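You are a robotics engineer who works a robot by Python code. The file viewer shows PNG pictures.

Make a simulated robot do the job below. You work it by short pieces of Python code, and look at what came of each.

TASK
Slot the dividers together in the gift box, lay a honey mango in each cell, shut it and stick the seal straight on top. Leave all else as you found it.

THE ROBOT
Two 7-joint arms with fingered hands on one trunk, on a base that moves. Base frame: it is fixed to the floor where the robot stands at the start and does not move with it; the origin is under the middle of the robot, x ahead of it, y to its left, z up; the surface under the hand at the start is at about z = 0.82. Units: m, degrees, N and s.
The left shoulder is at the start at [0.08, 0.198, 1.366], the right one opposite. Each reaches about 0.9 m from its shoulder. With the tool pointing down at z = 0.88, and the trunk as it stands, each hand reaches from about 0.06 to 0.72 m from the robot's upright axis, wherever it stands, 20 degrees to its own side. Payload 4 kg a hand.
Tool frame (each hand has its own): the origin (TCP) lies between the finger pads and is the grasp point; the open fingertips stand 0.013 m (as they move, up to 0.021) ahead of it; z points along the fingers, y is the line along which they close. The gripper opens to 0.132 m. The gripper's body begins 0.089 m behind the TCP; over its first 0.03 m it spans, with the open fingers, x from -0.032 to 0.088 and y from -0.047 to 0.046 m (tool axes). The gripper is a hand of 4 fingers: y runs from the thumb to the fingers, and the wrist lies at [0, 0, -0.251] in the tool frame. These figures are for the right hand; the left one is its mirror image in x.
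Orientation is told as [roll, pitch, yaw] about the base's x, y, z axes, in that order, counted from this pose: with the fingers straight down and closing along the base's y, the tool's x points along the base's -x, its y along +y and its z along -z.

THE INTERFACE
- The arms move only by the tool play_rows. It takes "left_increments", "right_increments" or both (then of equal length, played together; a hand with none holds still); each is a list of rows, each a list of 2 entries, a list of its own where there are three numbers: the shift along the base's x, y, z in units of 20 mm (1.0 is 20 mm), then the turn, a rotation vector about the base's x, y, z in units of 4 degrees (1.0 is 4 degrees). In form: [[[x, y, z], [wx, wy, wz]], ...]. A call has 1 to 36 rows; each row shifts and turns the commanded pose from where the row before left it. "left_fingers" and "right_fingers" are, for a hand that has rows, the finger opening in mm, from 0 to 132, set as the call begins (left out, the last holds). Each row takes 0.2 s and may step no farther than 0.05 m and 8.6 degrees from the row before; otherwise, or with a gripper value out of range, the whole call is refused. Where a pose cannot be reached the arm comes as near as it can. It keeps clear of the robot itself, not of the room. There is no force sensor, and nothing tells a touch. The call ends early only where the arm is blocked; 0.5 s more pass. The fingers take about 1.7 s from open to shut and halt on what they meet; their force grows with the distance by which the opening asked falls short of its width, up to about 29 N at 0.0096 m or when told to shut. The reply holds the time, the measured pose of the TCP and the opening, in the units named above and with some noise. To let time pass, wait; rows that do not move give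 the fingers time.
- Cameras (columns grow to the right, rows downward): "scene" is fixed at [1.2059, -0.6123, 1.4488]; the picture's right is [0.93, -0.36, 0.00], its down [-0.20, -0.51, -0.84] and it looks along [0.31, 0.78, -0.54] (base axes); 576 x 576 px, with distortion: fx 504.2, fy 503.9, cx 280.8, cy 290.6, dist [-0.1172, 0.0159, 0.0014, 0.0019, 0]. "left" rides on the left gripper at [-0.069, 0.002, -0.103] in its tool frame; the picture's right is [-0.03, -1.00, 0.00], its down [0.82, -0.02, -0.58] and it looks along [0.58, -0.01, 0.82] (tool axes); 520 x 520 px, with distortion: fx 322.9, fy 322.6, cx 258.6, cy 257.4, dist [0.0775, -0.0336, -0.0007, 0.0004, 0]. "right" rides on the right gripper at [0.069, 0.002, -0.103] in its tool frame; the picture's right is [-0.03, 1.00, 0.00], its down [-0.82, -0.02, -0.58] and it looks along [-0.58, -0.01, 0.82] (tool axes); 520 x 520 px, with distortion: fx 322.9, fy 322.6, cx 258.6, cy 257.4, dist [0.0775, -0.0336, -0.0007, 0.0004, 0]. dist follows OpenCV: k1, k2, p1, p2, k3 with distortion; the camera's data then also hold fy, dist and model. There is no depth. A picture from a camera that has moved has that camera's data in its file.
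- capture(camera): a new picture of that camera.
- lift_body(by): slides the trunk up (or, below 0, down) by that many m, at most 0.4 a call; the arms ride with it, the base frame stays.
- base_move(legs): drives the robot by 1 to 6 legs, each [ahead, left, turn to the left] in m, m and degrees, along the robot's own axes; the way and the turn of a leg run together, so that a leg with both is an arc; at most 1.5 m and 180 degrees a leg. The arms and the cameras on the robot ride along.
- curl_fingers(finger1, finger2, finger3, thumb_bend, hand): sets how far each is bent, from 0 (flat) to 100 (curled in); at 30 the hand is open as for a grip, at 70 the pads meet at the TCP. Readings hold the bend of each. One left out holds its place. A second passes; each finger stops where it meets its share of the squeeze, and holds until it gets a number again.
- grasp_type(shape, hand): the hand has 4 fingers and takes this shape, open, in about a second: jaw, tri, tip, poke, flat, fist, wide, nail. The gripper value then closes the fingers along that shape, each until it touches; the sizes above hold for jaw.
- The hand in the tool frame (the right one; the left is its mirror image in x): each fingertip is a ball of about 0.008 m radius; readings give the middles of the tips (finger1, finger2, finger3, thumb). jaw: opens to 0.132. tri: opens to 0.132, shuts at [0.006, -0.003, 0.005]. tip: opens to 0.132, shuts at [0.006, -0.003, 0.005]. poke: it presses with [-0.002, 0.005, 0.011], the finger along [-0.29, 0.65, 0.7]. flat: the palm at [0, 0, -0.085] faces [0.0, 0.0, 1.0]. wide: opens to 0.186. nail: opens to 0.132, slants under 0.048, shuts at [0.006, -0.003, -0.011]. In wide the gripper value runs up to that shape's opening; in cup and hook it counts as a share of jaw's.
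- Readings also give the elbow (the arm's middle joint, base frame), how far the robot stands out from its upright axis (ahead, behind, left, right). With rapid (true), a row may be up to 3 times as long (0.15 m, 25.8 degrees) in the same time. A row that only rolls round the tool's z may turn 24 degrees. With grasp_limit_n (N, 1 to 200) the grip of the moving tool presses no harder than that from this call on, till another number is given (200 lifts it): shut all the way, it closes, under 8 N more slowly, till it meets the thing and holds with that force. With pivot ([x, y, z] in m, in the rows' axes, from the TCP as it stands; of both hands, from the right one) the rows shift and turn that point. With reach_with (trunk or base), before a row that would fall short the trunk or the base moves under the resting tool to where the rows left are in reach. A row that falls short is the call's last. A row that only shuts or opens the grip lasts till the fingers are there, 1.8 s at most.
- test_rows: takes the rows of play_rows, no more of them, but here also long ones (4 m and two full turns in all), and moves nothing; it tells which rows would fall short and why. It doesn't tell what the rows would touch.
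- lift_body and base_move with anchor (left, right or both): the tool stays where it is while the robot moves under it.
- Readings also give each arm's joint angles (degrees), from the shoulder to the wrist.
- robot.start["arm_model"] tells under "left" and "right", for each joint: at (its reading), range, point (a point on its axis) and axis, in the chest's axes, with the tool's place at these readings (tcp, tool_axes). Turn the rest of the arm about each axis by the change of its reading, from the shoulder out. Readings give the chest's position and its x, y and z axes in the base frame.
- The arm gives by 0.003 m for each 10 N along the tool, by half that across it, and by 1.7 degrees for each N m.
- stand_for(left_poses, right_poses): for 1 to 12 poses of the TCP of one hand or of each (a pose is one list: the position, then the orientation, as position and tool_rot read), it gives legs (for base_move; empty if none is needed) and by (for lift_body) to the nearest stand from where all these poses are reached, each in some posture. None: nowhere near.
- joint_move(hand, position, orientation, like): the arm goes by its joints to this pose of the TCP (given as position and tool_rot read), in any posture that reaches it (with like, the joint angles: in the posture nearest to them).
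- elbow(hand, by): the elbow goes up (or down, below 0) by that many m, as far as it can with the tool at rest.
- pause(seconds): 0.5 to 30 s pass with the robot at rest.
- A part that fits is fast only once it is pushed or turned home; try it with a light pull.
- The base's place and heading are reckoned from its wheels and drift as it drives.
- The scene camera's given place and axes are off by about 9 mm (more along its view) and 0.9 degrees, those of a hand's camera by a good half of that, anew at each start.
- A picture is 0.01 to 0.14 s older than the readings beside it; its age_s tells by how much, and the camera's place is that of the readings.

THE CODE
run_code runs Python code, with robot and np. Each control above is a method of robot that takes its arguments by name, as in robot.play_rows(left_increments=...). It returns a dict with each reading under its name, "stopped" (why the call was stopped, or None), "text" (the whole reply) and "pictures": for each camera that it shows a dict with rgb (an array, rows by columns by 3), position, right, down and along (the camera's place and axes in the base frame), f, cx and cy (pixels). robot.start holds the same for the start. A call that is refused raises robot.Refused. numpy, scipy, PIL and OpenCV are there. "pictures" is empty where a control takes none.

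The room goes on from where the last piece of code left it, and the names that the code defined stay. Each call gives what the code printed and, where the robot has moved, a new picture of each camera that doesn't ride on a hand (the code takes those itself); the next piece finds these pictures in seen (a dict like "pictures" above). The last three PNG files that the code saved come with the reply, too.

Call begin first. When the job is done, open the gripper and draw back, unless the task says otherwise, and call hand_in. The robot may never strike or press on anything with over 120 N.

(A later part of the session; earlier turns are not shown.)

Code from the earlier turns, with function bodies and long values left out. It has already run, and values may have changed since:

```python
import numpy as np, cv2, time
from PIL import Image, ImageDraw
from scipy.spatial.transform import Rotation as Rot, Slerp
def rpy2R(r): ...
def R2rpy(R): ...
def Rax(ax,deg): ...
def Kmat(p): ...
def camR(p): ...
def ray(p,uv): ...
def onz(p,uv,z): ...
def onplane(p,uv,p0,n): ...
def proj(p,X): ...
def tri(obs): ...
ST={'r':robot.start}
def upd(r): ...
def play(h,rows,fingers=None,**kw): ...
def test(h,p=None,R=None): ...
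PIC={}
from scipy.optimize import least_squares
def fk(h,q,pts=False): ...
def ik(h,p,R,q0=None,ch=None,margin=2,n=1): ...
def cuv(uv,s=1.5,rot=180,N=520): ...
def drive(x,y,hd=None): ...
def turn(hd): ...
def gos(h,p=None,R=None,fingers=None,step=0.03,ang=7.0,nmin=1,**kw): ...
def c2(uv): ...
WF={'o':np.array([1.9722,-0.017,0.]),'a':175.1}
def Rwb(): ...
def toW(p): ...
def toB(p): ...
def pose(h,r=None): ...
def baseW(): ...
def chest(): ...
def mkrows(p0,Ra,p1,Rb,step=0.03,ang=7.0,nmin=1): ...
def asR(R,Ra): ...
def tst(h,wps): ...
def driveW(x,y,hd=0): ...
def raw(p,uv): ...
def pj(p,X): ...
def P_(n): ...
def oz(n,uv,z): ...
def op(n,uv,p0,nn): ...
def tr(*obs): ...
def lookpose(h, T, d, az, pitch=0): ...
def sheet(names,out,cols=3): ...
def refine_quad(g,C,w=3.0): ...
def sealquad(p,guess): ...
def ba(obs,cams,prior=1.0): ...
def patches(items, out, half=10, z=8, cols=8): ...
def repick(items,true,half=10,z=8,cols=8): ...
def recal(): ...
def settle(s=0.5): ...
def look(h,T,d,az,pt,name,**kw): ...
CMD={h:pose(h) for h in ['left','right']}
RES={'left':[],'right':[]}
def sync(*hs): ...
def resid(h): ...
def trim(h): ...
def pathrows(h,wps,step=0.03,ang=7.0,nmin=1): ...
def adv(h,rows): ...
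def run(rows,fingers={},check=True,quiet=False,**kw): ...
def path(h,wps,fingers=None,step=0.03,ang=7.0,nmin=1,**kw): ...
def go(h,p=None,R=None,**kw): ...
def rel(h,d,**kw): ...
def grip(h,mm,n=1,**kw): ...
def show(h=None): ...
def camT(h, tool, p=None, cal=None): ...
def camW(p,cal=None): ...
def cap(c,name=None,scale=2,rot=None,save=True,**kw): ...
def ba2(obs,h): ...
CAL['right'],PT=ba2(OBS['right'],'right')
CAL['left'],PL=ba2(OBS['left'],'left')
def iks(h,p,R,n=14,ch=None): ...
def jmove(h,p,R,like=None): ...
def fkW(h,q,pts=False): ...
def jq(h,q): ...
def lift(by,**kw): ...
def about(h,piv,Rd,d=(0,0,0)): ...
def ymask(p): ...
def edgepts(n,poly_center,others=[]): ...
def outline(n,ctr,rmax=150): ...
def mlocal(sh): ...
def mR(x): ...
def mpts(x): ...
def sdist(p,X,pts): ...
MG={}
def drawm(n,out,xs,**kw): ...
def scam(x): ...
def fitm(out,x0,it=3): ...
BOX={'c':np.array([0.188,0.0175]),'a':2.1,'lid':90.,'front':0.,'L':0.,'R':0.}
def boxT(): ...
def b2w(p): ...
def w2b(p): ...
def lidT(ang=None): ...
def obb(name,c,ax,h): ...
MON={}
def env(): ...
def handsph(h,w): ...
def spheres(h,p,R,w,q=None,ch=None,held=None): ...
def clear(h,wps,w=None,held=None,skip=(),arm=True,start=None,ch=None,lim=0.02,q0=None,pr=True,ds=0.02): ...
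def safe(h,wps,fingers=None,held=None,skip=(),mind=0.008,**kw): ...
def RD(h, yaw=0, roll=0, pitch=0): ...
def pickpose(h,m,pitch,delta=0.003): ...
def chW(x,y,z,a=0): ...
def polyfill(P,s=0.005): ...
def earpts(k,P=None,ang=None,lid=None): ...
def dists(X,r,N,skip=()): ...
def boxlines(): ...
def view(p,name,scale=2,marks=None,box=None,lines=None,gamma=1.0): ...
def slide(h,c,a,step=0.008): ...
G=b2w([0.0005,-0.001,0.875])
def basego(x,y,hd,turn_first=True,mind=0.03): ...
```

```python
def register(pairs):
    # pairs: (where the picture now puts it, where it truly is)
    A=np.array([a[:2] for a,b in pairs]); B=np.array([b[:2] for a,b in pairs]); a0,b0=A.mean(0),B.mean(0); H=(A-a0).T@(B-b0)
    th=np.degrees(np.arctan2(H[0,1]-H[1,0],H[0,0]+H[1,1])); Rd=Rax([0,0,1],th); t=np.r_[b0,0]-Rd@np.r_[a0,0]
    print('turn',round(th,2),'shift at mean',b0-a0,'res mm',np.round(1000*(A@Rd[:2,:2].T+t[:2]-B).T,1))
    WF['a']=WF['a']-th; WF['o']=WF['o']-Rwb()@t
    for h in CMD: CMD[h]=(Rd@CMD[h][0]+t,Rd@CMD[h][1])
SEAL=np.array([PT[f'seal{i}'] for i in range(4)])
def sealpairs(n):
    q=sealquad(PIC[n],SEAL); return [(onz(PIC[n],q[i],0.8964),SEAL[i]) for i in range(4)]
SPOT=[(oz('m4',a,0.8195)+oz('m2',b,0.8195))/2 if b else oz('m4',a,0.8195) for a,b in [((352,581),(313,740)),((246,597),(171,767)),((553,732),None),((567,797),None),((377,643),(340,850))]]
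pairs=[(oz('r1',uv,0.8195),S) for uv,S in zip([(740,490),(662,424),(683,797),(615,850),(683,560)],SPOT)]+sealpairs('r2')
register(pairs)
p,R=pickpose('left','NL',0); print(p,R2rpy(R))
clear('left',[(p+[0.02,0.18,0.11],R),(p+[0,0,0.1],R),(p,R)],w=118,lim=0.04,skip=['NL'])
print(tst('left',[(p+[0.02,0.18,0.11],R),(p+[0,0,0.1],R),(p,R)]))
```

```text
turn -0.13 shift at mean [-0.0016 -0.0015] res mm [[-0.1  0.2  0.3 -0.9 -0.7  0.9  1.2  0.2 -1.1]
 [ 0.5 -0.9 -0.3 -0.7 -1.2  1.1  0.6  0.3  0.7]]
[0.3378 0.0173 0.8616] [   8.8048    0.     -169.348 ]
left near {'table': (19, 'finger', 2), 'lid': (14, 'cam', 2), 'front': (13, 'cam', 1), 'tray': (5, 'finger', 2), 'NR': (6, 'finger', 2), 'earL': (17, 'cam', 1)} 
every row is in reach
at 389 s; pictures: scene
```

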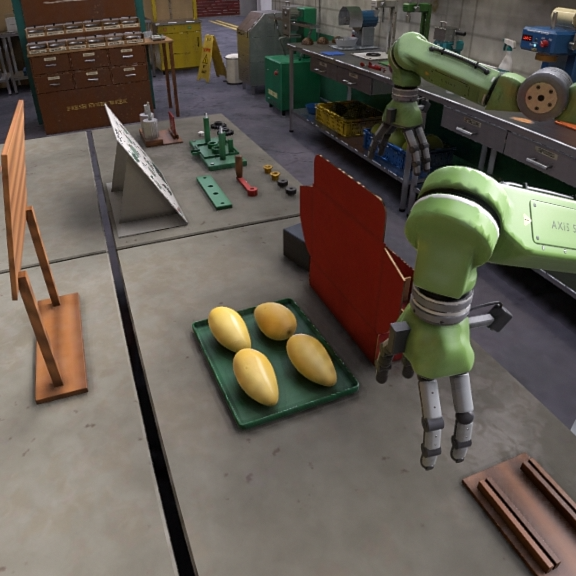

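```python
p,R=pickpose('left','NL',-3)
safe('left',[(p+[0.03,0.18,0.11],R),(p+[0.01,0,0.1],R)],fingers=120); settle(); cap('left','p1',save=False); drawm('p1','p1',MG.values())
safe('left',[(p+[0.0,0,0.055],R)],step=0.015); settle(); trim('left'); cap('left','p2',save=False); drawm('p2','p2',MG.values()); show('left')
```

```text
left near {} 
off aim left [-3.2 -1.1  3.4  0.3  0.1 -0. ]
left near {} 
off aim left [-3.3  0.3  4.3  0.3  0.2 -0. ]
numpy/_core/fromnumeric.py:3860: RuntimeWarning: Mean of empty slice.
  return _methods._mean(a, axis=axis, dtype=dtype,
numpy/_core/_methods.py:144: RuntimeWarning: invalid value encountered in scalar divide
  ret = ret.dtype.type(ret / rcount)
Traceback (most recent call last):
  File "code75", line 4, in <module>
    safe('left',[(p+[0.0,0,0.055],R)],step=0.015); settle(); trim('left'); cap('left','p2',save=False); drawm('p2','p2',MG.values()); show('left')
                                                             ~~~~^^^^^^^^
IndexError: invalid index to scalar variable.
at 395 s; pictures: scene, p1.png
```

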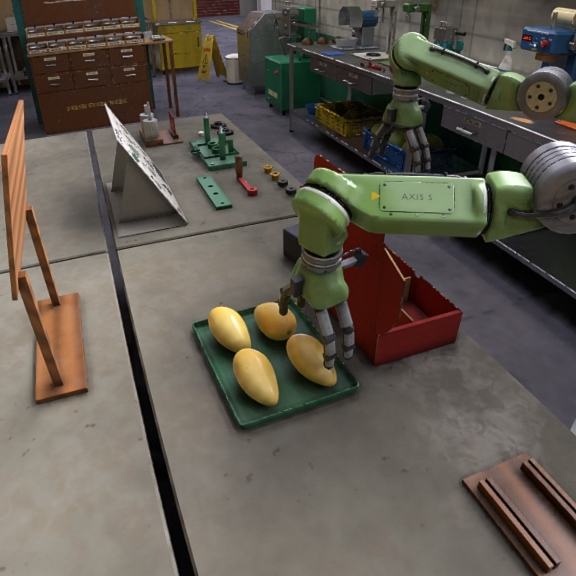

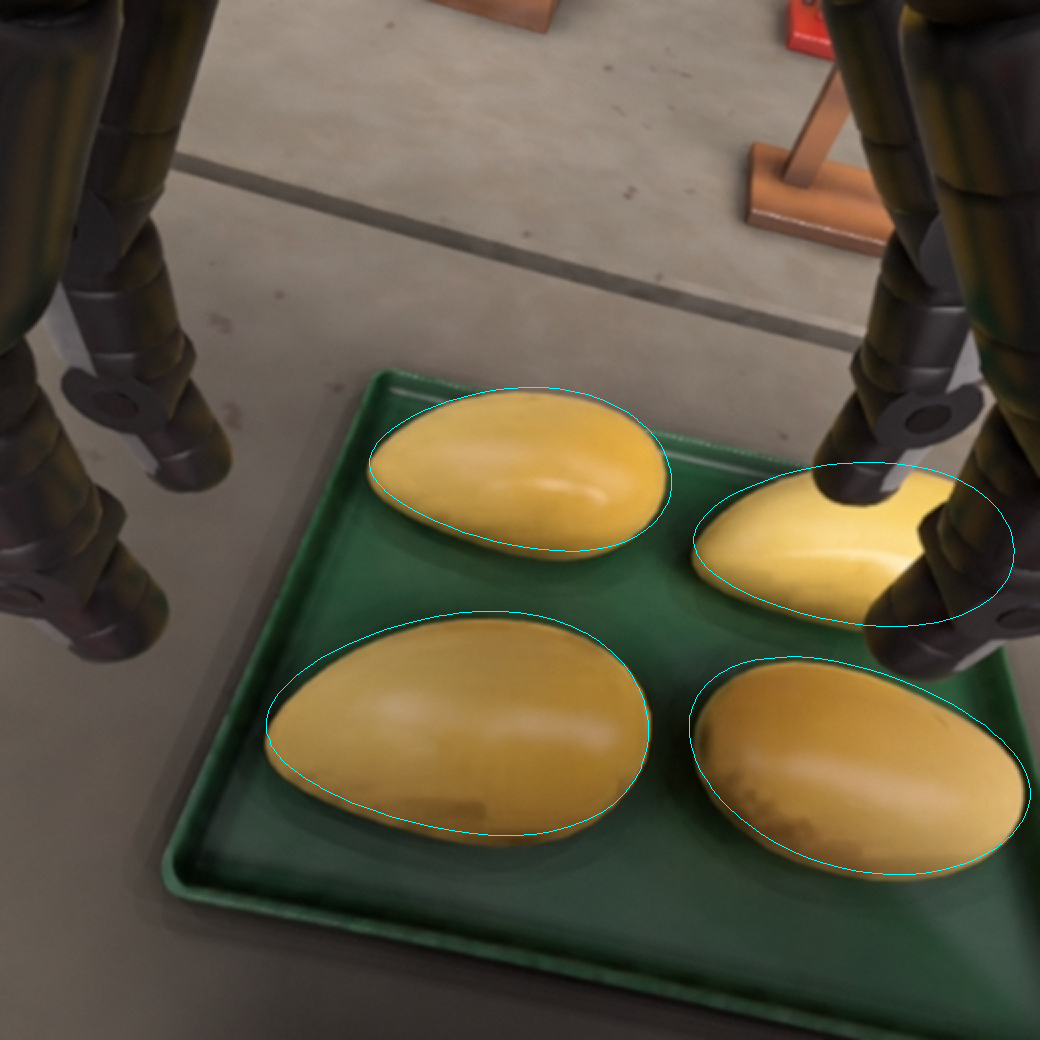

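```python
RES['left']=[resid('left'),np.array([-3.2,-1.1,3.4,0.3,0.1,0])]; trim('left')
go('left',p+[0,0,0.05],R,step=0.01); settle(); show('left'); cap('left','p2',save=False)
def refit(m,names,full=False):
    x0=MG[m].copy(); out={}
    for n in names:
        c=pj(PIC[n],x0[:3])[0]; out[n]=outline(n,c,rmax=420)
    x=x0
    for th in [22,12,6,4]:
        X=mpts(x); keep={n:np.abs(sdist(PIC[n],X,out[n]))<th for n in out}
        def f(x):
            X=mpts(x); r=np.concatenate([sdist(PIC[n],X,out[n][keep[n]]) for n in out])/2
            sg=np.r_[.005,.005,.001,8,2,5,.002,.0015,.001,.03,.05,.003,.001] if not full else np.r_[.01,.01,.01,20,20,15,.0005,.0005,.0005,.01,.01,.001,.0005]
            return np.r_[np.sign(r)*np.sqrt(2*(np.sqrt(1+r*r)-1)),(x-x0)/sg]
        x=least_squares(f,x,x_scale=np.r_[[.001]*3,[1]*3,[.001]*3,.02,.02,.001,.001]).x
    print(m,'moved mm',np.round((x-x0)[:3]*1000,1),'ang',np.round(x[3:6],1),'shape',x[6:],'n',[int(k.sum()) for k in keep.values()])
    return x
MG['NL']=refit('NL',['p2']); drawm('p2','p2',MG.values())
```

```text
trim left [-3.2224 -0.3815  3.9868  0.3025  0.0955  0.0291] 2
left [0.3387 0.017  0.9112] [   8.7   -2.7 -169.8] w 0.1198 bend [34.0, 34.0, 34.0, 34.0] res [ 0.4 -0.4 -0.4  0.2 -0.2 -0. ] q [0.5, 21.1, 49.8, 16.4, 39.8, -101.0, -21.3]
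NL moved mm [-2.8 -0.3  0.1] ang [ 36.4 -10.  -78.2] shape [ 0.0612  0.0334  0.0279  0.228  -0.0263 -0.0022 -0.0003] n [59]
at 396 s; pictures: scene, p2.png
```

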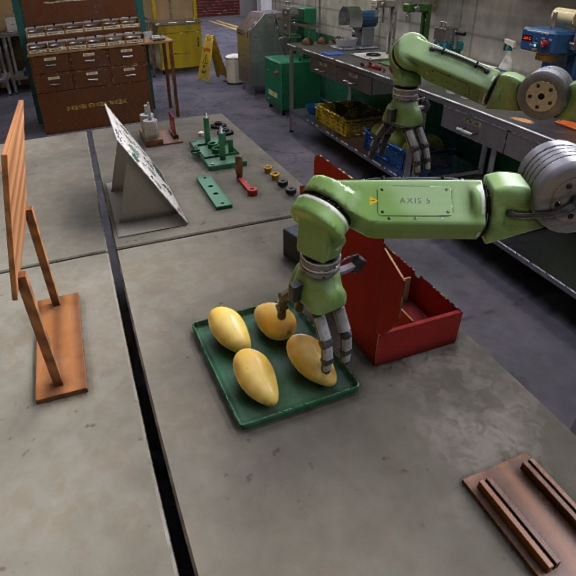

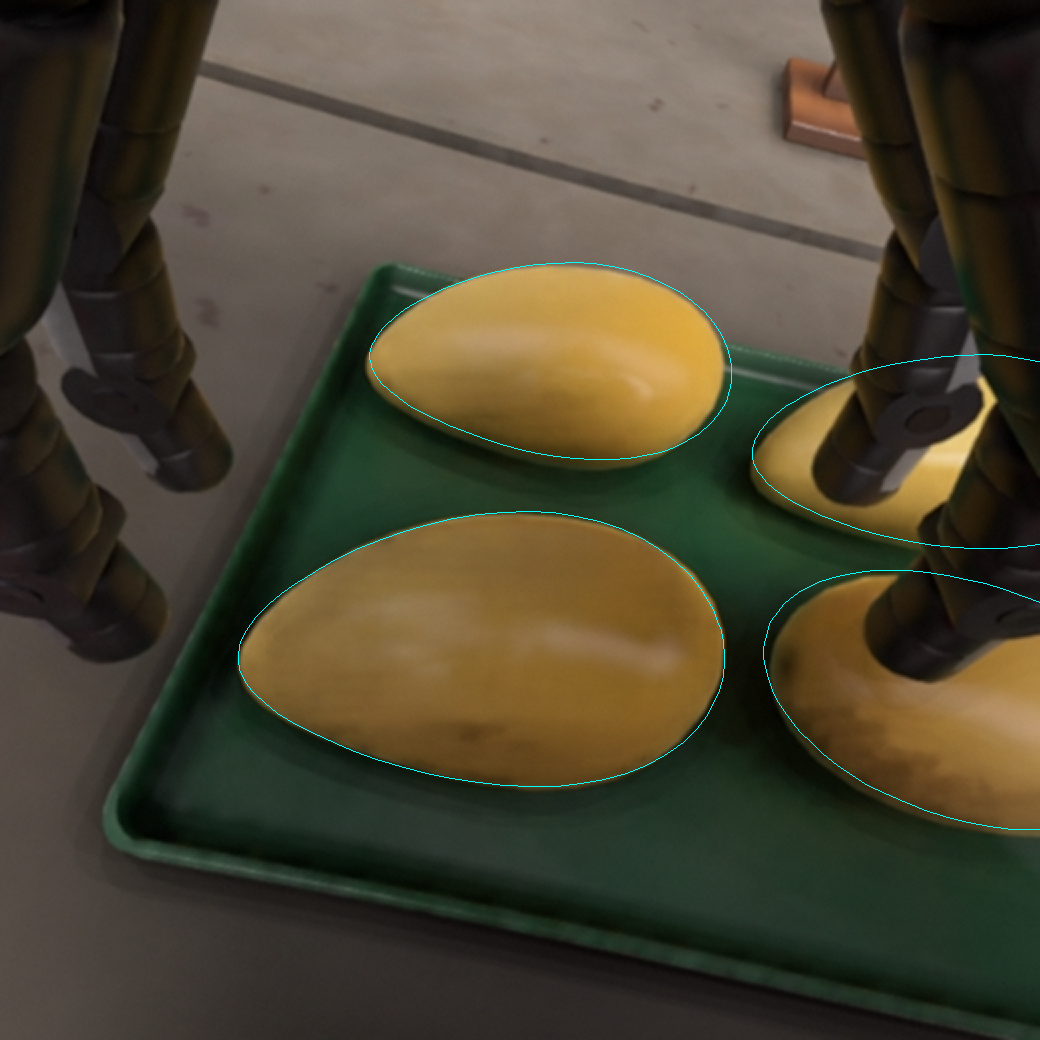

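```python
def shiftW(d):
    d=np.array(d,float); WF['o']=WF['o']-Rwb()@d
    for h in CMD: CMD[h]=(CMD[h][0]+d,CMD[h][1])
shiftW([0.0022,0,0]); MG['NL'][0]+=0.0022; MON['NL']=mpts(MG['NL'])
_sf=np.cos(np.linspace(0,np.pi,121)); _Sf,_Tf=[v.ravel() for v in np.meshgrid(_sf,np.linspace(0,2*np.pi,90,endpoint=False))]
def mfine(x):
    L,W,T,a,b,c,d=x[6:]; r=np.sqrt(np.clip(1-_Sf**2,0,1))*(1+a*_Sf+b*_Sf**2)
    return np.c_[L*_Sf,W*r*np.cos(_Tf)+c*_Sf**2,T*r*np.sin(_Tf)+d*_Sf**2]@mR(x).T+x[:3]
def tipy(x,p,R):
    Q=(mfine(x)-p)@R; out=[]
    for sx in (1,-1):
        d2=0.008**2-(Q[:,0]-0.018*sx)**2-(Q[:,2]-0.005)**2; k=d2>0; e=np.sqrt(d2[k])
        out.append([(Q[k,1]+e).max(),(Q[k,1]-e).min()])
    return np.array(out)
def pickpose2(h,m,pitch,delta=0.002):
    p,R=pickpose(h,m,pitch,delta); x=MG[m]
    def f(v):
        RR=R@Rax([0,0,1],v[2]*1000); T=tipy(x,p+R@[v[0],v[1],0],RR); return np.r_[T[0]-T[1],T.mean()]*1000
    v=least_squares(f,np.zeros(3),diff_step=None,x_scale=0.001,jac=lambda v:np.array([(f(v+d)-f(v-d))/0.002 for d in np.eye(3)*0.001]).T,max_nfev=10).x
    p=p+R@[v[0],v[1],0]; R=R@Rax([0,0,1],v[2]*1000); print('tips y',tipy(x,p,R).ravel(),'adj',v*1000); return p,R
p,R=pickpose2('left','NL',-3); print(p,R2rpy(R))
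safe('left',[(p-R[:,2]*0.03,R),(p,R)],fingers=120,skip=['NL'],mind=0.002,step=0.008); settle(); show('left')
cap('left','p3',save=False); drawm('p3','p3',[MG['NL']])
```

```text
tips y [ 0.0609 -0.0609  0.0609 -0.0609] adj [0.4274 0.5572 0.056 ]
[0.3383 0.0165 0.8603] [  10.0504   -2.9443 -168.8094]
left near {'table': (15, 'finger', 1), 'tray': (2, 'finger', 1), 'NR': (4, 'finger', 1)} 
Traceback (most recent call last):
  File "code77", line 23, in <module>
    safe('left',[(p-R[:,2]*0.03,R),(p,R)],fingers=120,skip=['NL'],mind=0.002,step=0.008); settle(); show('left')
    ~~~~^^^^^^^^^^^^^^^^^^^^^^^^^^^^^^^^^^^^^^^^^^^^^^^^^^^^^^^^^^^^^^^^^^^^^^^^^^^^^^^^
RuntimeError: too near, not moved
at 396 s; pictures: none, as the robot has not moved
```

```python
safe('left',[(p-R[:,2]*0.03,R),(p,R)],fingers=120,skip=['NL'],mind=0.0,step=0.008); settle(); show('left')
cap('left','p3',save=False); drawm('p3','p3',[MG['NL']])
```

```text
left near {'table': (15, 'finger', 1), 'tray': (2, 'finger', 1), 'NR': (4, 'finger', 1)} 
left [0.3384 0.0169 0.8597] [  10.1   -2.9 -168.9] w 0.1201 bend [34.0, 34.0, 34.0, 33.0] res [ 0.   0.4 -0.6 -0.  -0.1 -0.1] q [0.9, 23.9, 40.4, 15.5, 36.7, -90.3, -26.8]
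at 398 s; pictures: scene, p3.png
```

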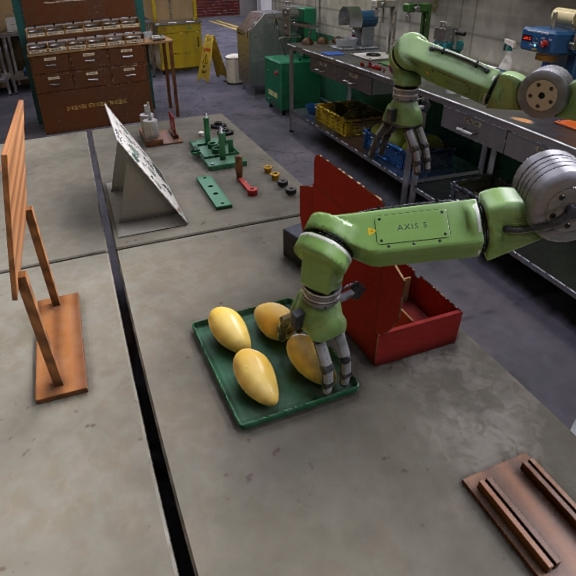

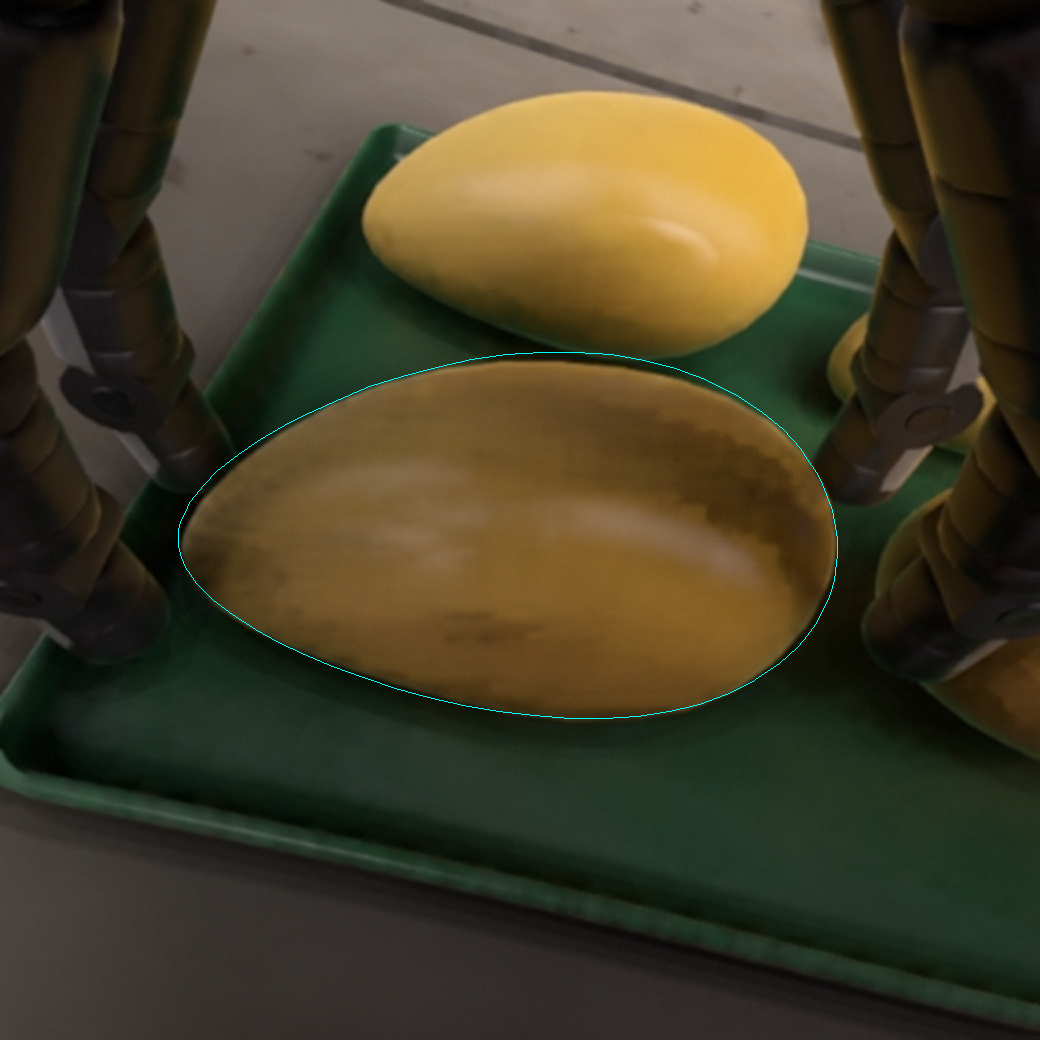

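```python
rel('left',[0,0,-0.001]); grip('left',0,grasp_limit_n=10); settle(); show('left'); print(ST['r']['left_fingertips'])
cap('left','p4',save=False)
rel('left',[0,0,0.008],step=0.002); settle(2); show('left'); print(ST['r']['left_fingertips'])
cap('left','p5',save=False); sheet(['p3','p4','p5'],'sheet')
```

```text
left [0.3384 0.0164 0.8584] [  10.2   -3.  -169. ] w 0.0883 bend [45.0, 43.0, 44.0, 43.0] res [ 0.1 -0.1 -0.9 -0.2  0.  -0.2] q [0.9, 24.2, 39.8, 15.5, 36.7, -89.9, -27.1]
[[-0.0186, 0.0496, 0.0047], [0.0183, 0.0538, 0.0062], [0.0183, -0.0503, 0.0057], [-0.0187, -0.0523, 0.0059]]
left [0.3376 0.0162 0.8658] [  10.1   -3.  -169. ] w 0.0863 bend [46.0, 43.0, 45.0, 45.0] res [-0.7 -0.3 -1.5 -0.1  0.  -0.2] q [0.9, 23.2, 41.8, 15.5, 37.1, -91.3, -26.3]
[[-0.0186, 0.0483, 0.0067], [0.018, 0.0525, 0.0059], [0.0183, -0.0503, 0.0057], [-0.0187, -0.0523, 0.0059]]
at 404 s; pictures: scene, sheet.png
```

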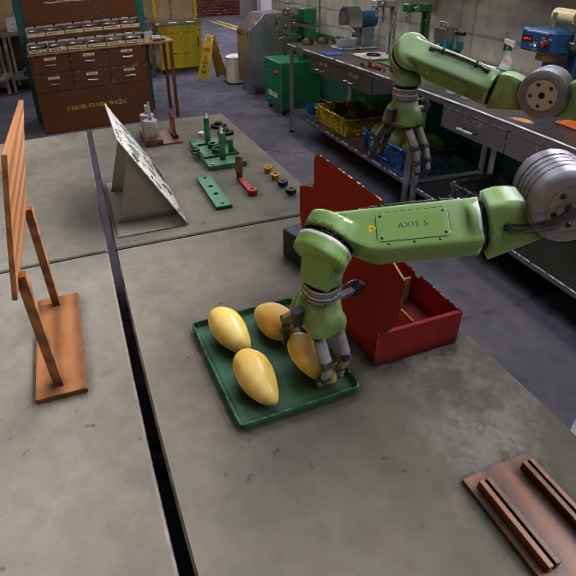

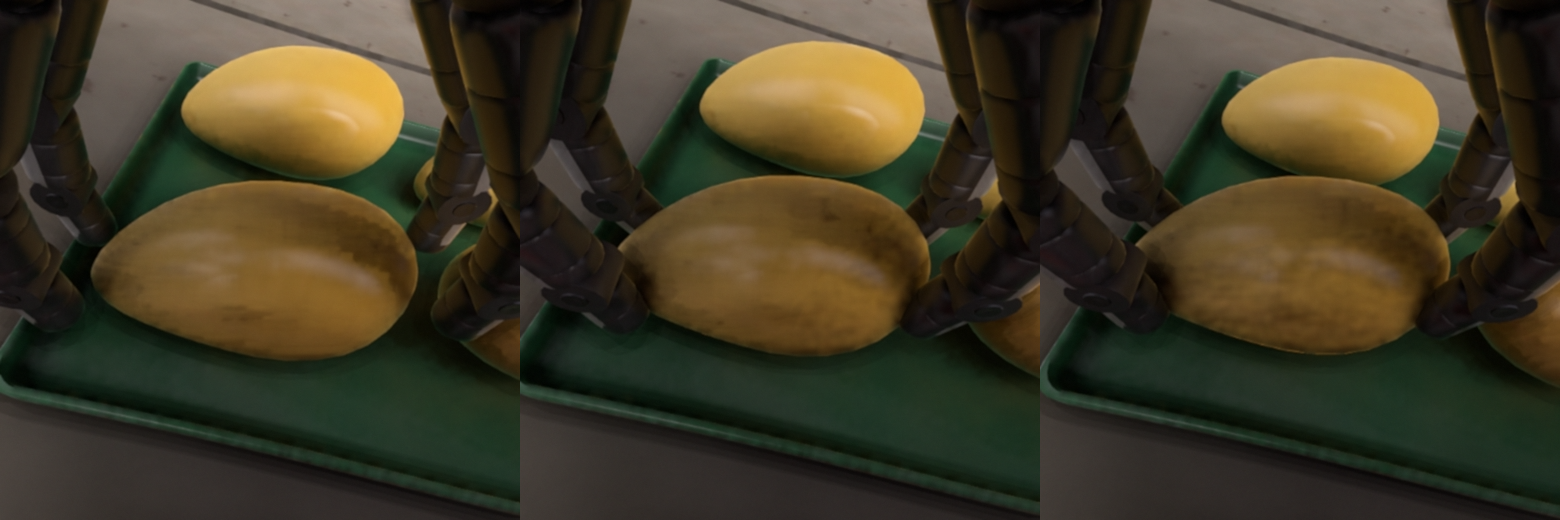

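```python
for i in range(3):
    settle(4); print(ST['r']['left_gripper_width'],ST['r']['left_fingertips']); cap('left',f'p6{i}',save=False)
view(PIC['p62'],'z1',gamma=0.7)
a=PIC['p5']['rgb'].astype(float); b=PIC['p62']['rgb'].astype(float)
Image.fromarray(np.clip(128+3*(b-a),0,255).astype(np.uint8)[::-1,::-1]).resize((1040,1040)).save('z2.png')
```

```text
0.0863 [[-0.0186, 0.0483, 0.0067], [0.018, 0.0525, 0.0059], [0.0183, -0.0503, 0.0057], [-0.0187, -0.0523, 0.0059]]
0.0863 [[-0.0186, 0.0483, 0.0067], [0.018, 0.0525, 0.0059], [0.0183, -0.0503, 0.0057], [-0.0187, -0.0523, 0.0059]]
0.0863 [[-0.0186, 0.0483, 0.0067], [0.018, 0.0525, 0.0059], [0.0183, -0.0503, 0.0057], [-0.0187, -0.0523, 0.0059]]
at 416 s; pictures: scene, z1.png, z2.png
```

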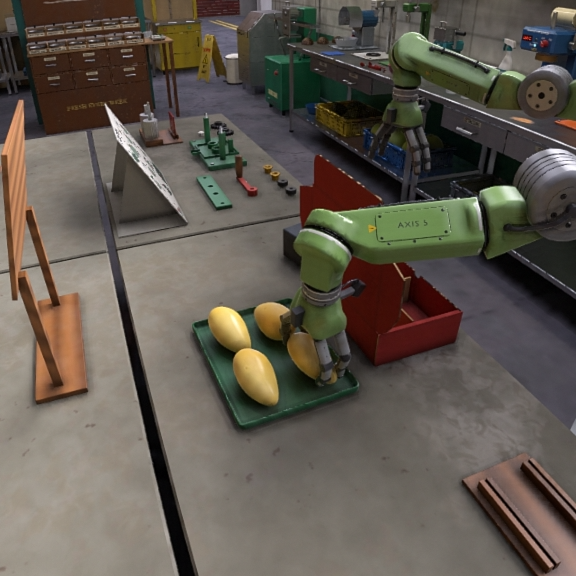

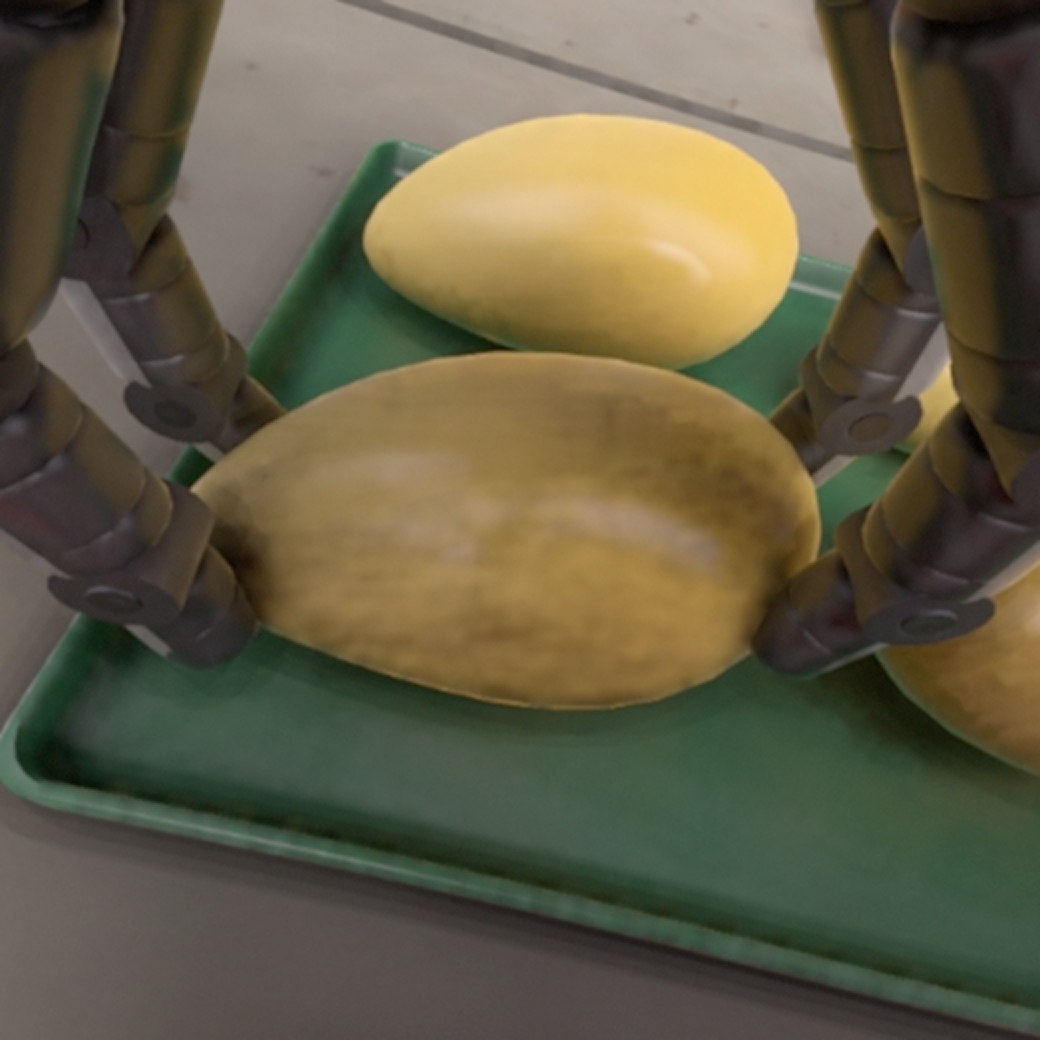

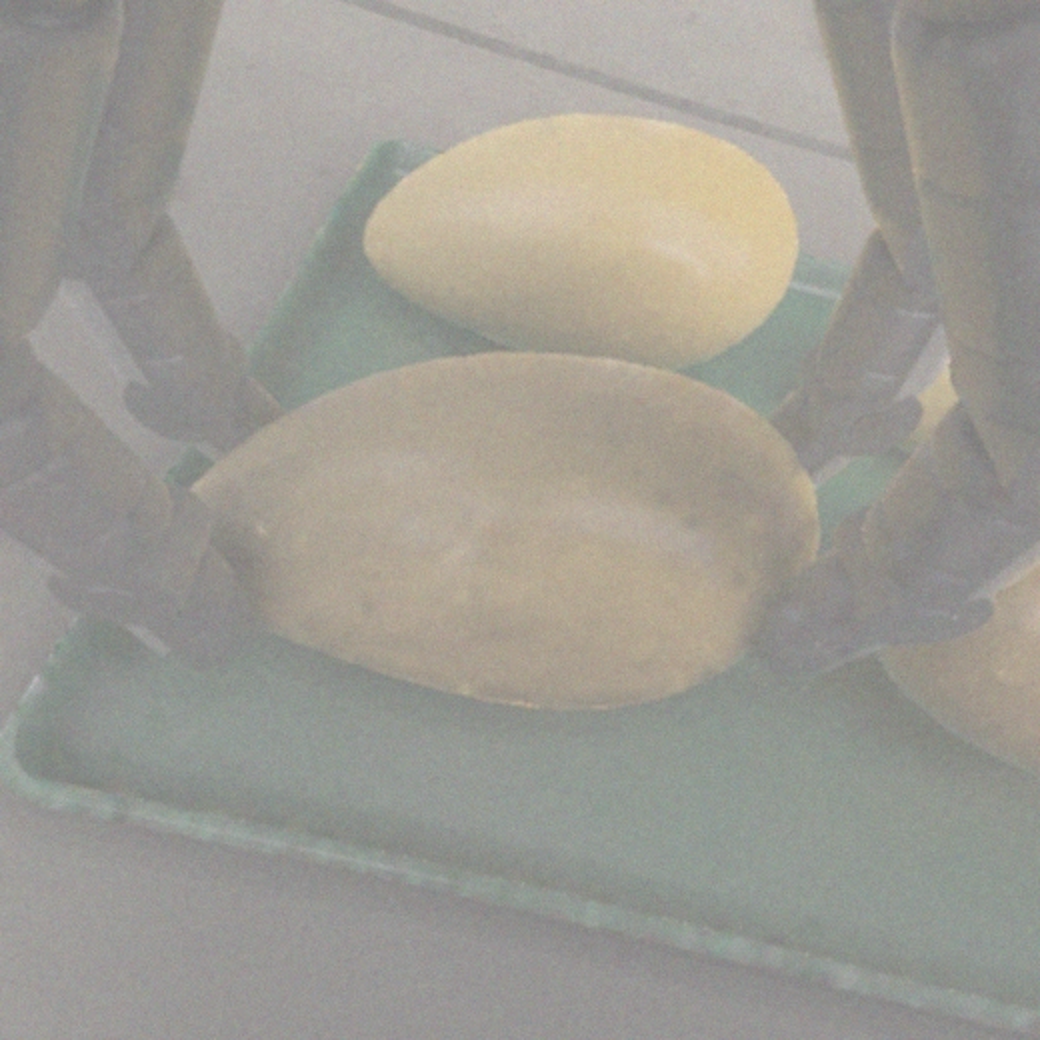

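```python
xh=refit('NL',['p62'],full=True); tp,R=PIC['p62']['best']
def inhand(x,tp,R): return R.T@(x[:3]-tp),R.T@mR(x),x[6:]
def worldm(IH,tp,R): return np.r_[tp+R@IH[0],Rot.from_matrix(R@IH[1]).as_euler('xyz',degrees=True),IH[2]]
def heldsph(IH): return [np.r_[IH[0]+IH[1][:,0]*s,r] for s,r in [(0.03,0.031),(0.008,0.034),(-0.018,0.029),(-0.043,0.018)]]
IH=inhand(xh,tp,R); print(IH[0],IH[1][:,0]); MON.pop('NL'); HS=heldsph(IH)
c=b2w([-0.044,0.066,0.97])
wp=[(CMD['left'][0]+[0.01,0,0.09],None),([0.36,0.2,0.96],RD('left',0,6,-5)),([0.26,0.21,0.96],RD('left',0,6,-15)),([0.15,0.2,0.955],RD('left',0,0,-20)),([0.11,0.11,0.955],RD('left',0,0,-14)),([0.10,0.03,0.955],RD('left',0,0,-5)),(np.r_[c[:2],0.955],RD('left',0.5,5,0))]
q=None
for i in range(len(wp)):
    d,near,q,bad=clear('left',wp[:i+1],held=HS,pr=(i==len(wp)-1),skip=['tray','table']); print(np.round(q))
print(tst('left',wp))
```

```text
NL moved mm [-2.   3.4 17.7] ang [ 28.    4.4 -76.1] shape [ 0.0611  0.0337  0.0279  0.2293 -0.0292 -0.0006 -0.0003] n [27]
[-0.0009 -0.0047 -0.0062] [0.053  0.9672 0.2483]
[   1.   22.   56.   13.   43. -105.  -19.]
[  19.   14.   64.   15.   48. -120.  -40.]
[  19.   -6.   85.   12.   57. -133.  -32.]
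[  12.  -33.   95.   32.   68. -150.  -11.]
[  -5.  -39.   95.   42.   62. -140.   -1.]
[ -19.  -33.   89.   44.   51. -130.    5.]
left near {} 
[ -27.  -27.   83.   45.   44. -120.    7.]
every row is in reach
at 416 s; pictures: scene
```

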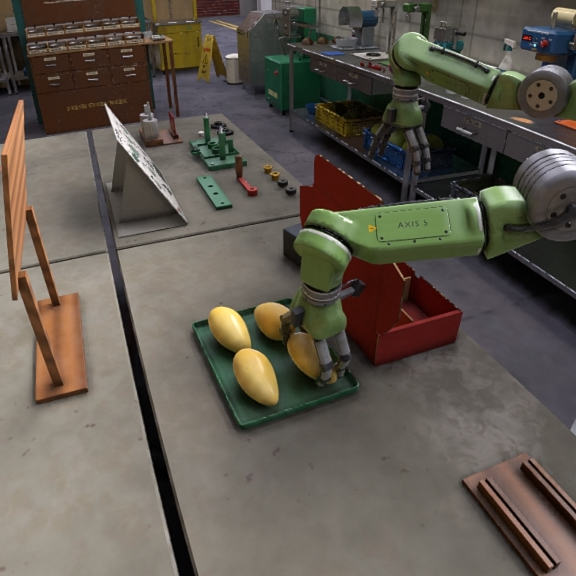

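```python
IH=inhand(MG['NL'],*PIC['p3']['best']); print(IH[0],IH[1][:,0]); HS=heldsph(IH)
rel('left',[0.006,0,0.045],step=0.01); lift(0.04)
wp=[([0.36,0.2,0.955],RD('left',0,6,-5)),([0.26,0.21,0.955],RD('left',0,6,-15)),([0.17,0.2,0.955],RD('left',0,3,-18)),([0.13,0.12,0.955],RD('left',0,3,-11)),([0.115,0.03,0.955],RD('left',0,3,-4)),(np.r_[c[:2],0.955],RD('left',0.5,5,0))]
for i in range(2,len(wp)):
    d,near,q,bad=clear('left',wp[:i+1],held=HS,pr=(i==len(wp)-1)); print(np.round(q))
safe('left',wp,held=HS,step=0.015,ang=4); settle(); show('left')
cap('left','q1',lines=boxlines(),gamma=0.7);
```

```text
[ 0.0004 -0.0025  0.0057] [0.0021 1.     0.0011]
left [0.345  0.0137 0.9482] [  10.1   -3.  -169. ] w 0.0862 bend [46.0, 43.0, 45.0, 45.0] res [ 0.6 -2.8  5.9 -0.1  0.  -0.2] q [1.0, 21.6, 48.9, 16.4, 40.4, -99.6, -21.8]
right [-0.0784 -0.4031  1.0584] [ 0.3  0.1 17. ] w 0.1315 bend [30.0, 30.0, 30.0, 30.0] res [-2.4 -2.4  4.8  0.2 -0.2 -0. ] q [28.7, -15.6, 95.4, 24.3, 48.1, -131.6, -115.7]
baseW [ -0.2972   0.1689 -28.3329] trunk [-0.84, 0.0] t 418.7
[  14.  -29.   94.   23.   55. -132.  -28.]
[  -1.  -41.   95.   37.   51. -123.  -17.]
[ -17.  -35.   91.   36.   43. -114.   -7.]
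left near {} 
[ -27.  -28.   87.   34.   37. -108.    1.]
left near {} 
off aim left [-1.1 -1.1  7.7  0.  -0.1 -0.2]
off aim left [ 1.5 -0.   7.  -0.1 -0.   0.1]
left [ 0.0929 -0.0383  0.9622] [   5.2    0.  -179.4] w 0.0854 bend [46.0, 43.0, 45.0, 45.0] res [ 1.5 -0.9  7.2 -0.2 -0.   0.1] q [-27.3, -27.1, 81.6, 43.7, 41.0, -115.0, 4.6]
at 429 s; pictures: scene, q1.png
```

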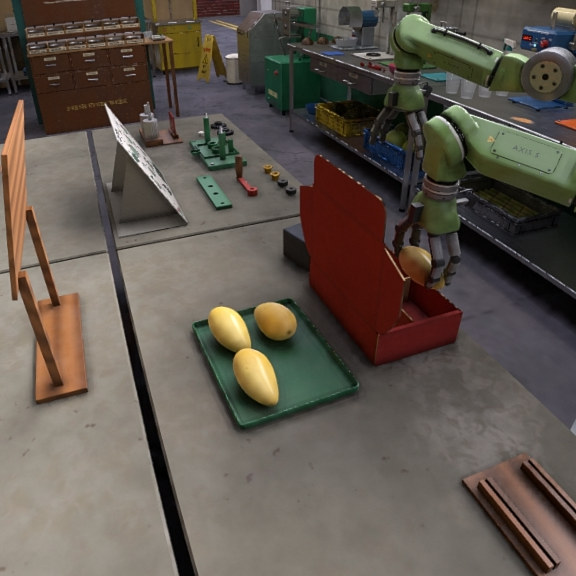

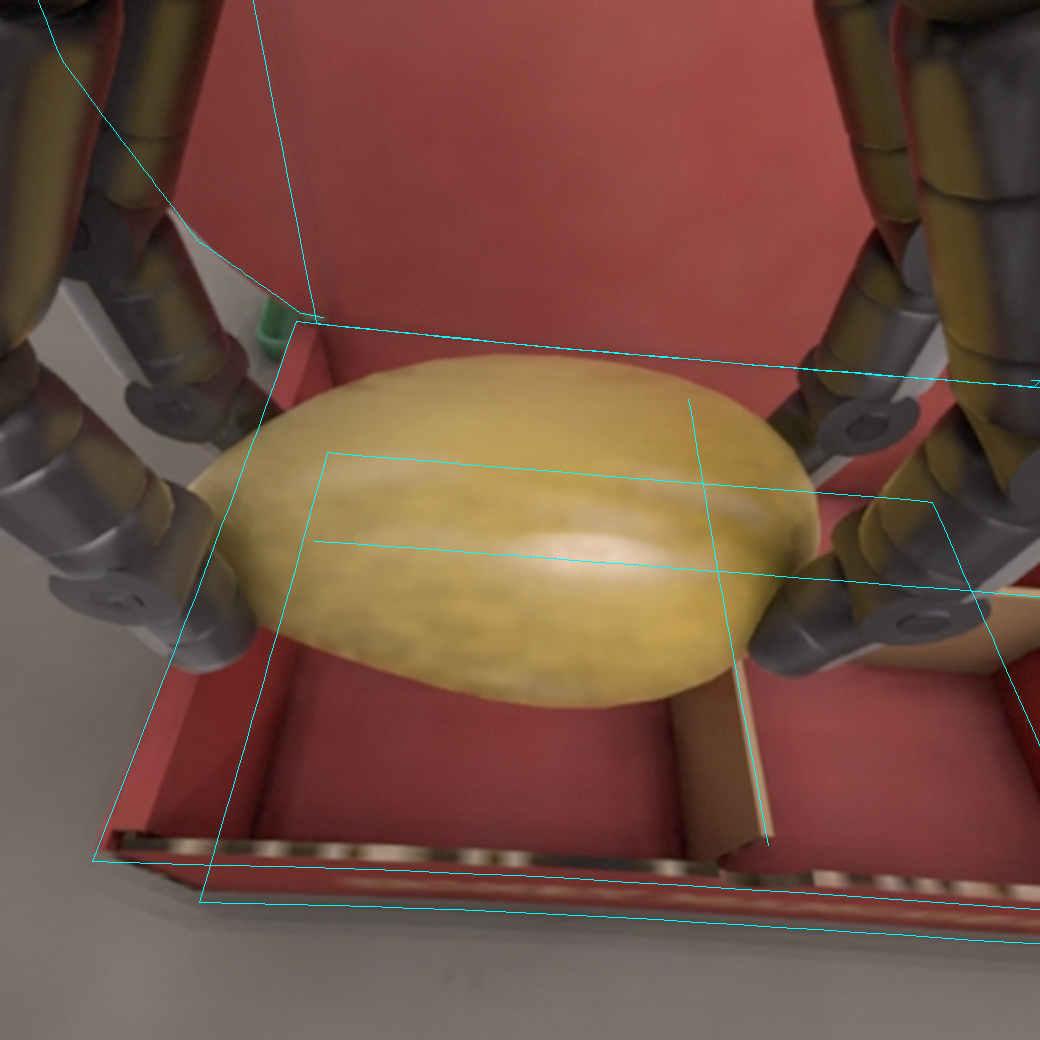

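```python
def retrim(h,extra=[]):
    RES[h]=[resid(h)]+[np.array(e,float) for e in extra]; trim(h)
retrim('left',[[-1.1,-1.1,7.7,0,-0.1,-0.2]]); retrim('right')
pr_,Rr=lookpose('right',[0.095,-0.04,0.9],0.27,68,12); print(pr_)
wp=[([0.02,-0.3,1.02],RD('right',45)),(pr_+[0,-0.03,0],Rr)]
print(tst('right',wp)); print(np.round(clear('right',wp,w=132)[2]))
safe('right',wp); settle(); show()
cap('right','q2',lines=boxlines(),gamma=0.7); drawm('q2','q2',[worldm(IH,*pose('left'))],lines=boxlines(),gamma=0.7)
```

```text
trim left [ 0.191  -1.0229  7.45   -0.1    -0.0509 -0.0665] 2
trim right [-3.9528 -3.1394  6.2     0.154  -0.1621 -0.0003] 1
[ 0.0521 -0.1406  0.997 ]
every row is in reach
right near {} 
[  -1.  -29.   92.   35.   55. -123. -140.]
right near {} 
left [ 0.0915 -0.0374  0.963 ] [   5.2    0.  -179.4] w 0.0854 bend [46.0, 44.0, 45.0, 45.0] res [-0.1  1.   0.6 -0.1  0.   0.1] q [-27.3, -29.0, 88.0, 38.4, 40.3, -113.7, 3.8]
right [ 0.0517 -0.171   0.9964] [  0.  -12.   68.1] w 0.1315 bend [30.0, 30.0, 30.0, 30.0] res [-0.4 -0.4 -0.6 -0.   0.   0.1] q [-1.2, -28.5, 89.3, 41.3, 58.6, -129.1, -135.9]
baseW [ -0.2972   0.1689 -28.3329] trunk [-0.822, 0.018] t 432.6
at 433 s; pictures: scene, q2.png
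```

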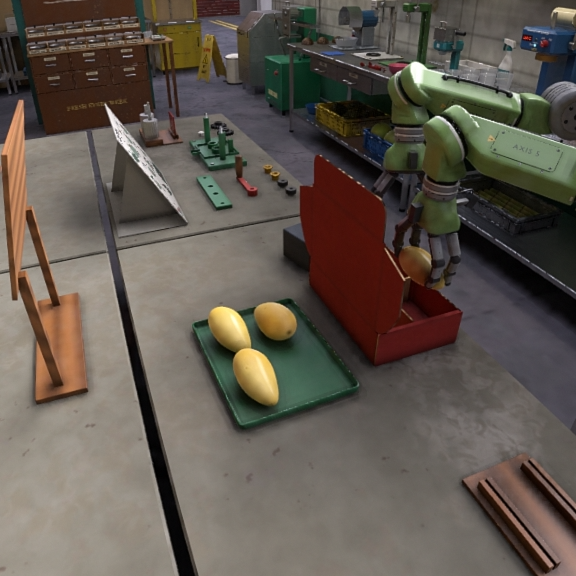

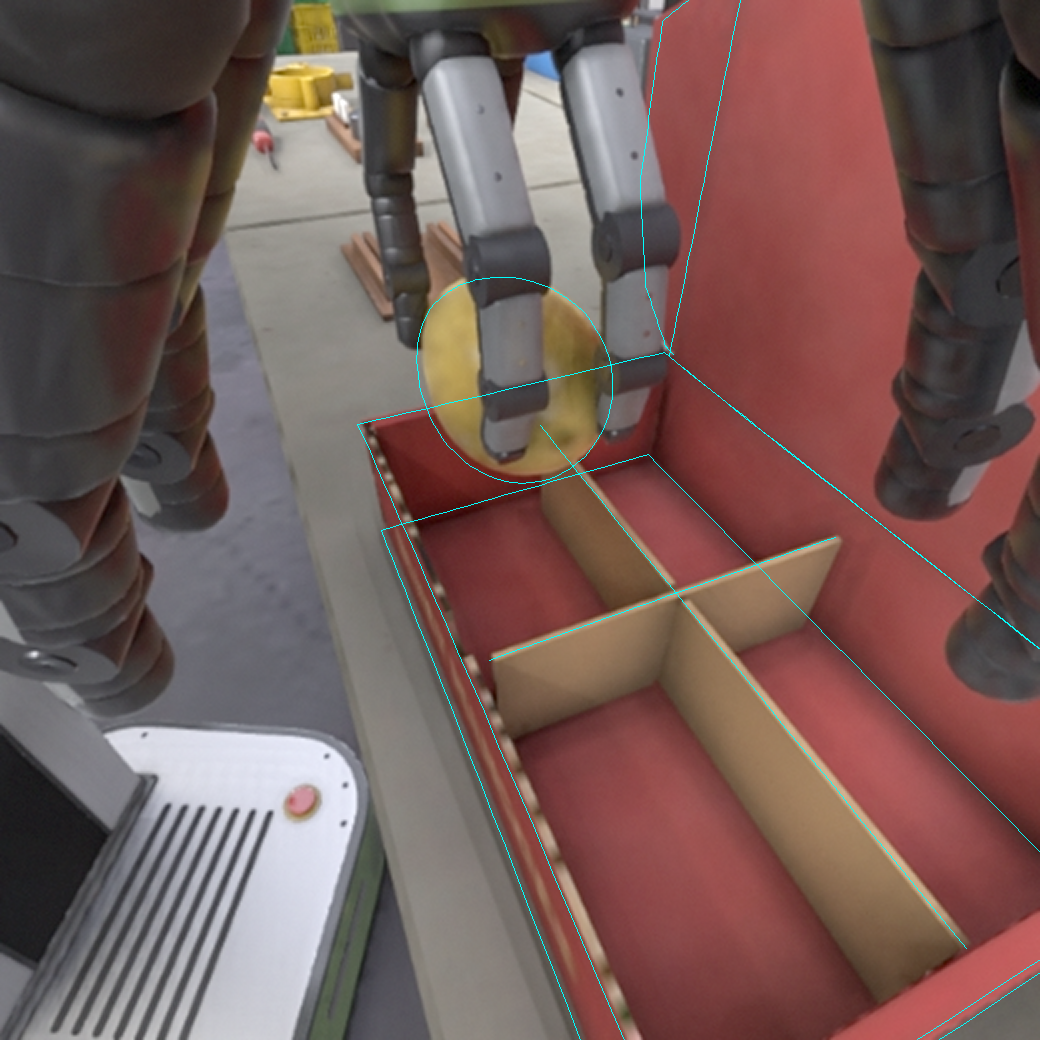

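```python
BOX['c']=np.array([0.137,-0.103])
IH=(IH[0]+[0,0,-0.0015],IH[1],IH[2]); HS=heldsph(IH)
def placepose(h,xb,yb,roll,pitch,gap=0.001):
    R=RD(h,BOX['a'],roll,pitch); mid=b2w([xb,yb,0.86]); p=mid-R[:,2]*0.005
    p[2]+=0.8225+gap-mfine(worldm(IH,p,R))[:,2].min(); return p,R
pp,Rp=placepose('left',-0.041,0.0635,8,-2); print(pp)
for w in [86,100,106]: clear('left',[(pp,Rp)],start=(pp+[0,0,0.06],Rp),w=w,arm=False,lim=0.015,ds=0.004)
Q=w2b(mfine(worldm(IH,pp,Rp))); print(Q.min(0),Q.max(0))
go('left',pp+[0,0,0.085],Rp,step=0.01,ang=3); go('left',pp+[0,0,0.04],step=0.008); settle(); show('left')
cap('left','q3',gamma=0.7); cap('right','q4',save=False); view(PIC['q4'],'q4',box=(300,280,800,780),gamma=0.7);
```

```text
[ 0.0956 -0.0392  0.8578]
left near {'wallL': (3, 'finger', 0), 'divL': (12, 'finger', 0), 'divS': (3, 'finger', 0)} 
left near {'wallL': (1, 'finger', 0), 'divL': (12, 'finger', 0), 'divS': (-1, 'finger', 0)} 
left near {'wallL': (0, 'finger', 0), 'divL': (12, 'finger', 0), 'divS': (-3, 'finger', 0)} 
[-0.0729  0.005   0.8235] [-0.0084  0.1266  0.8861]
left [ 0.096  -0.0393  0.8983] [   8.    -2.2 -179.6] w 0.0851 bend [46.0, 44.0, 45.0, 45.0] res [ 0.4 -0.1  0.5  0.   0.2  0.1] q [-24.7, -24.8, 76.9, 35.6, 36.9, -99.1, -6.7]
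at 436 s; pictures: scene, q3.png, q4.png
```

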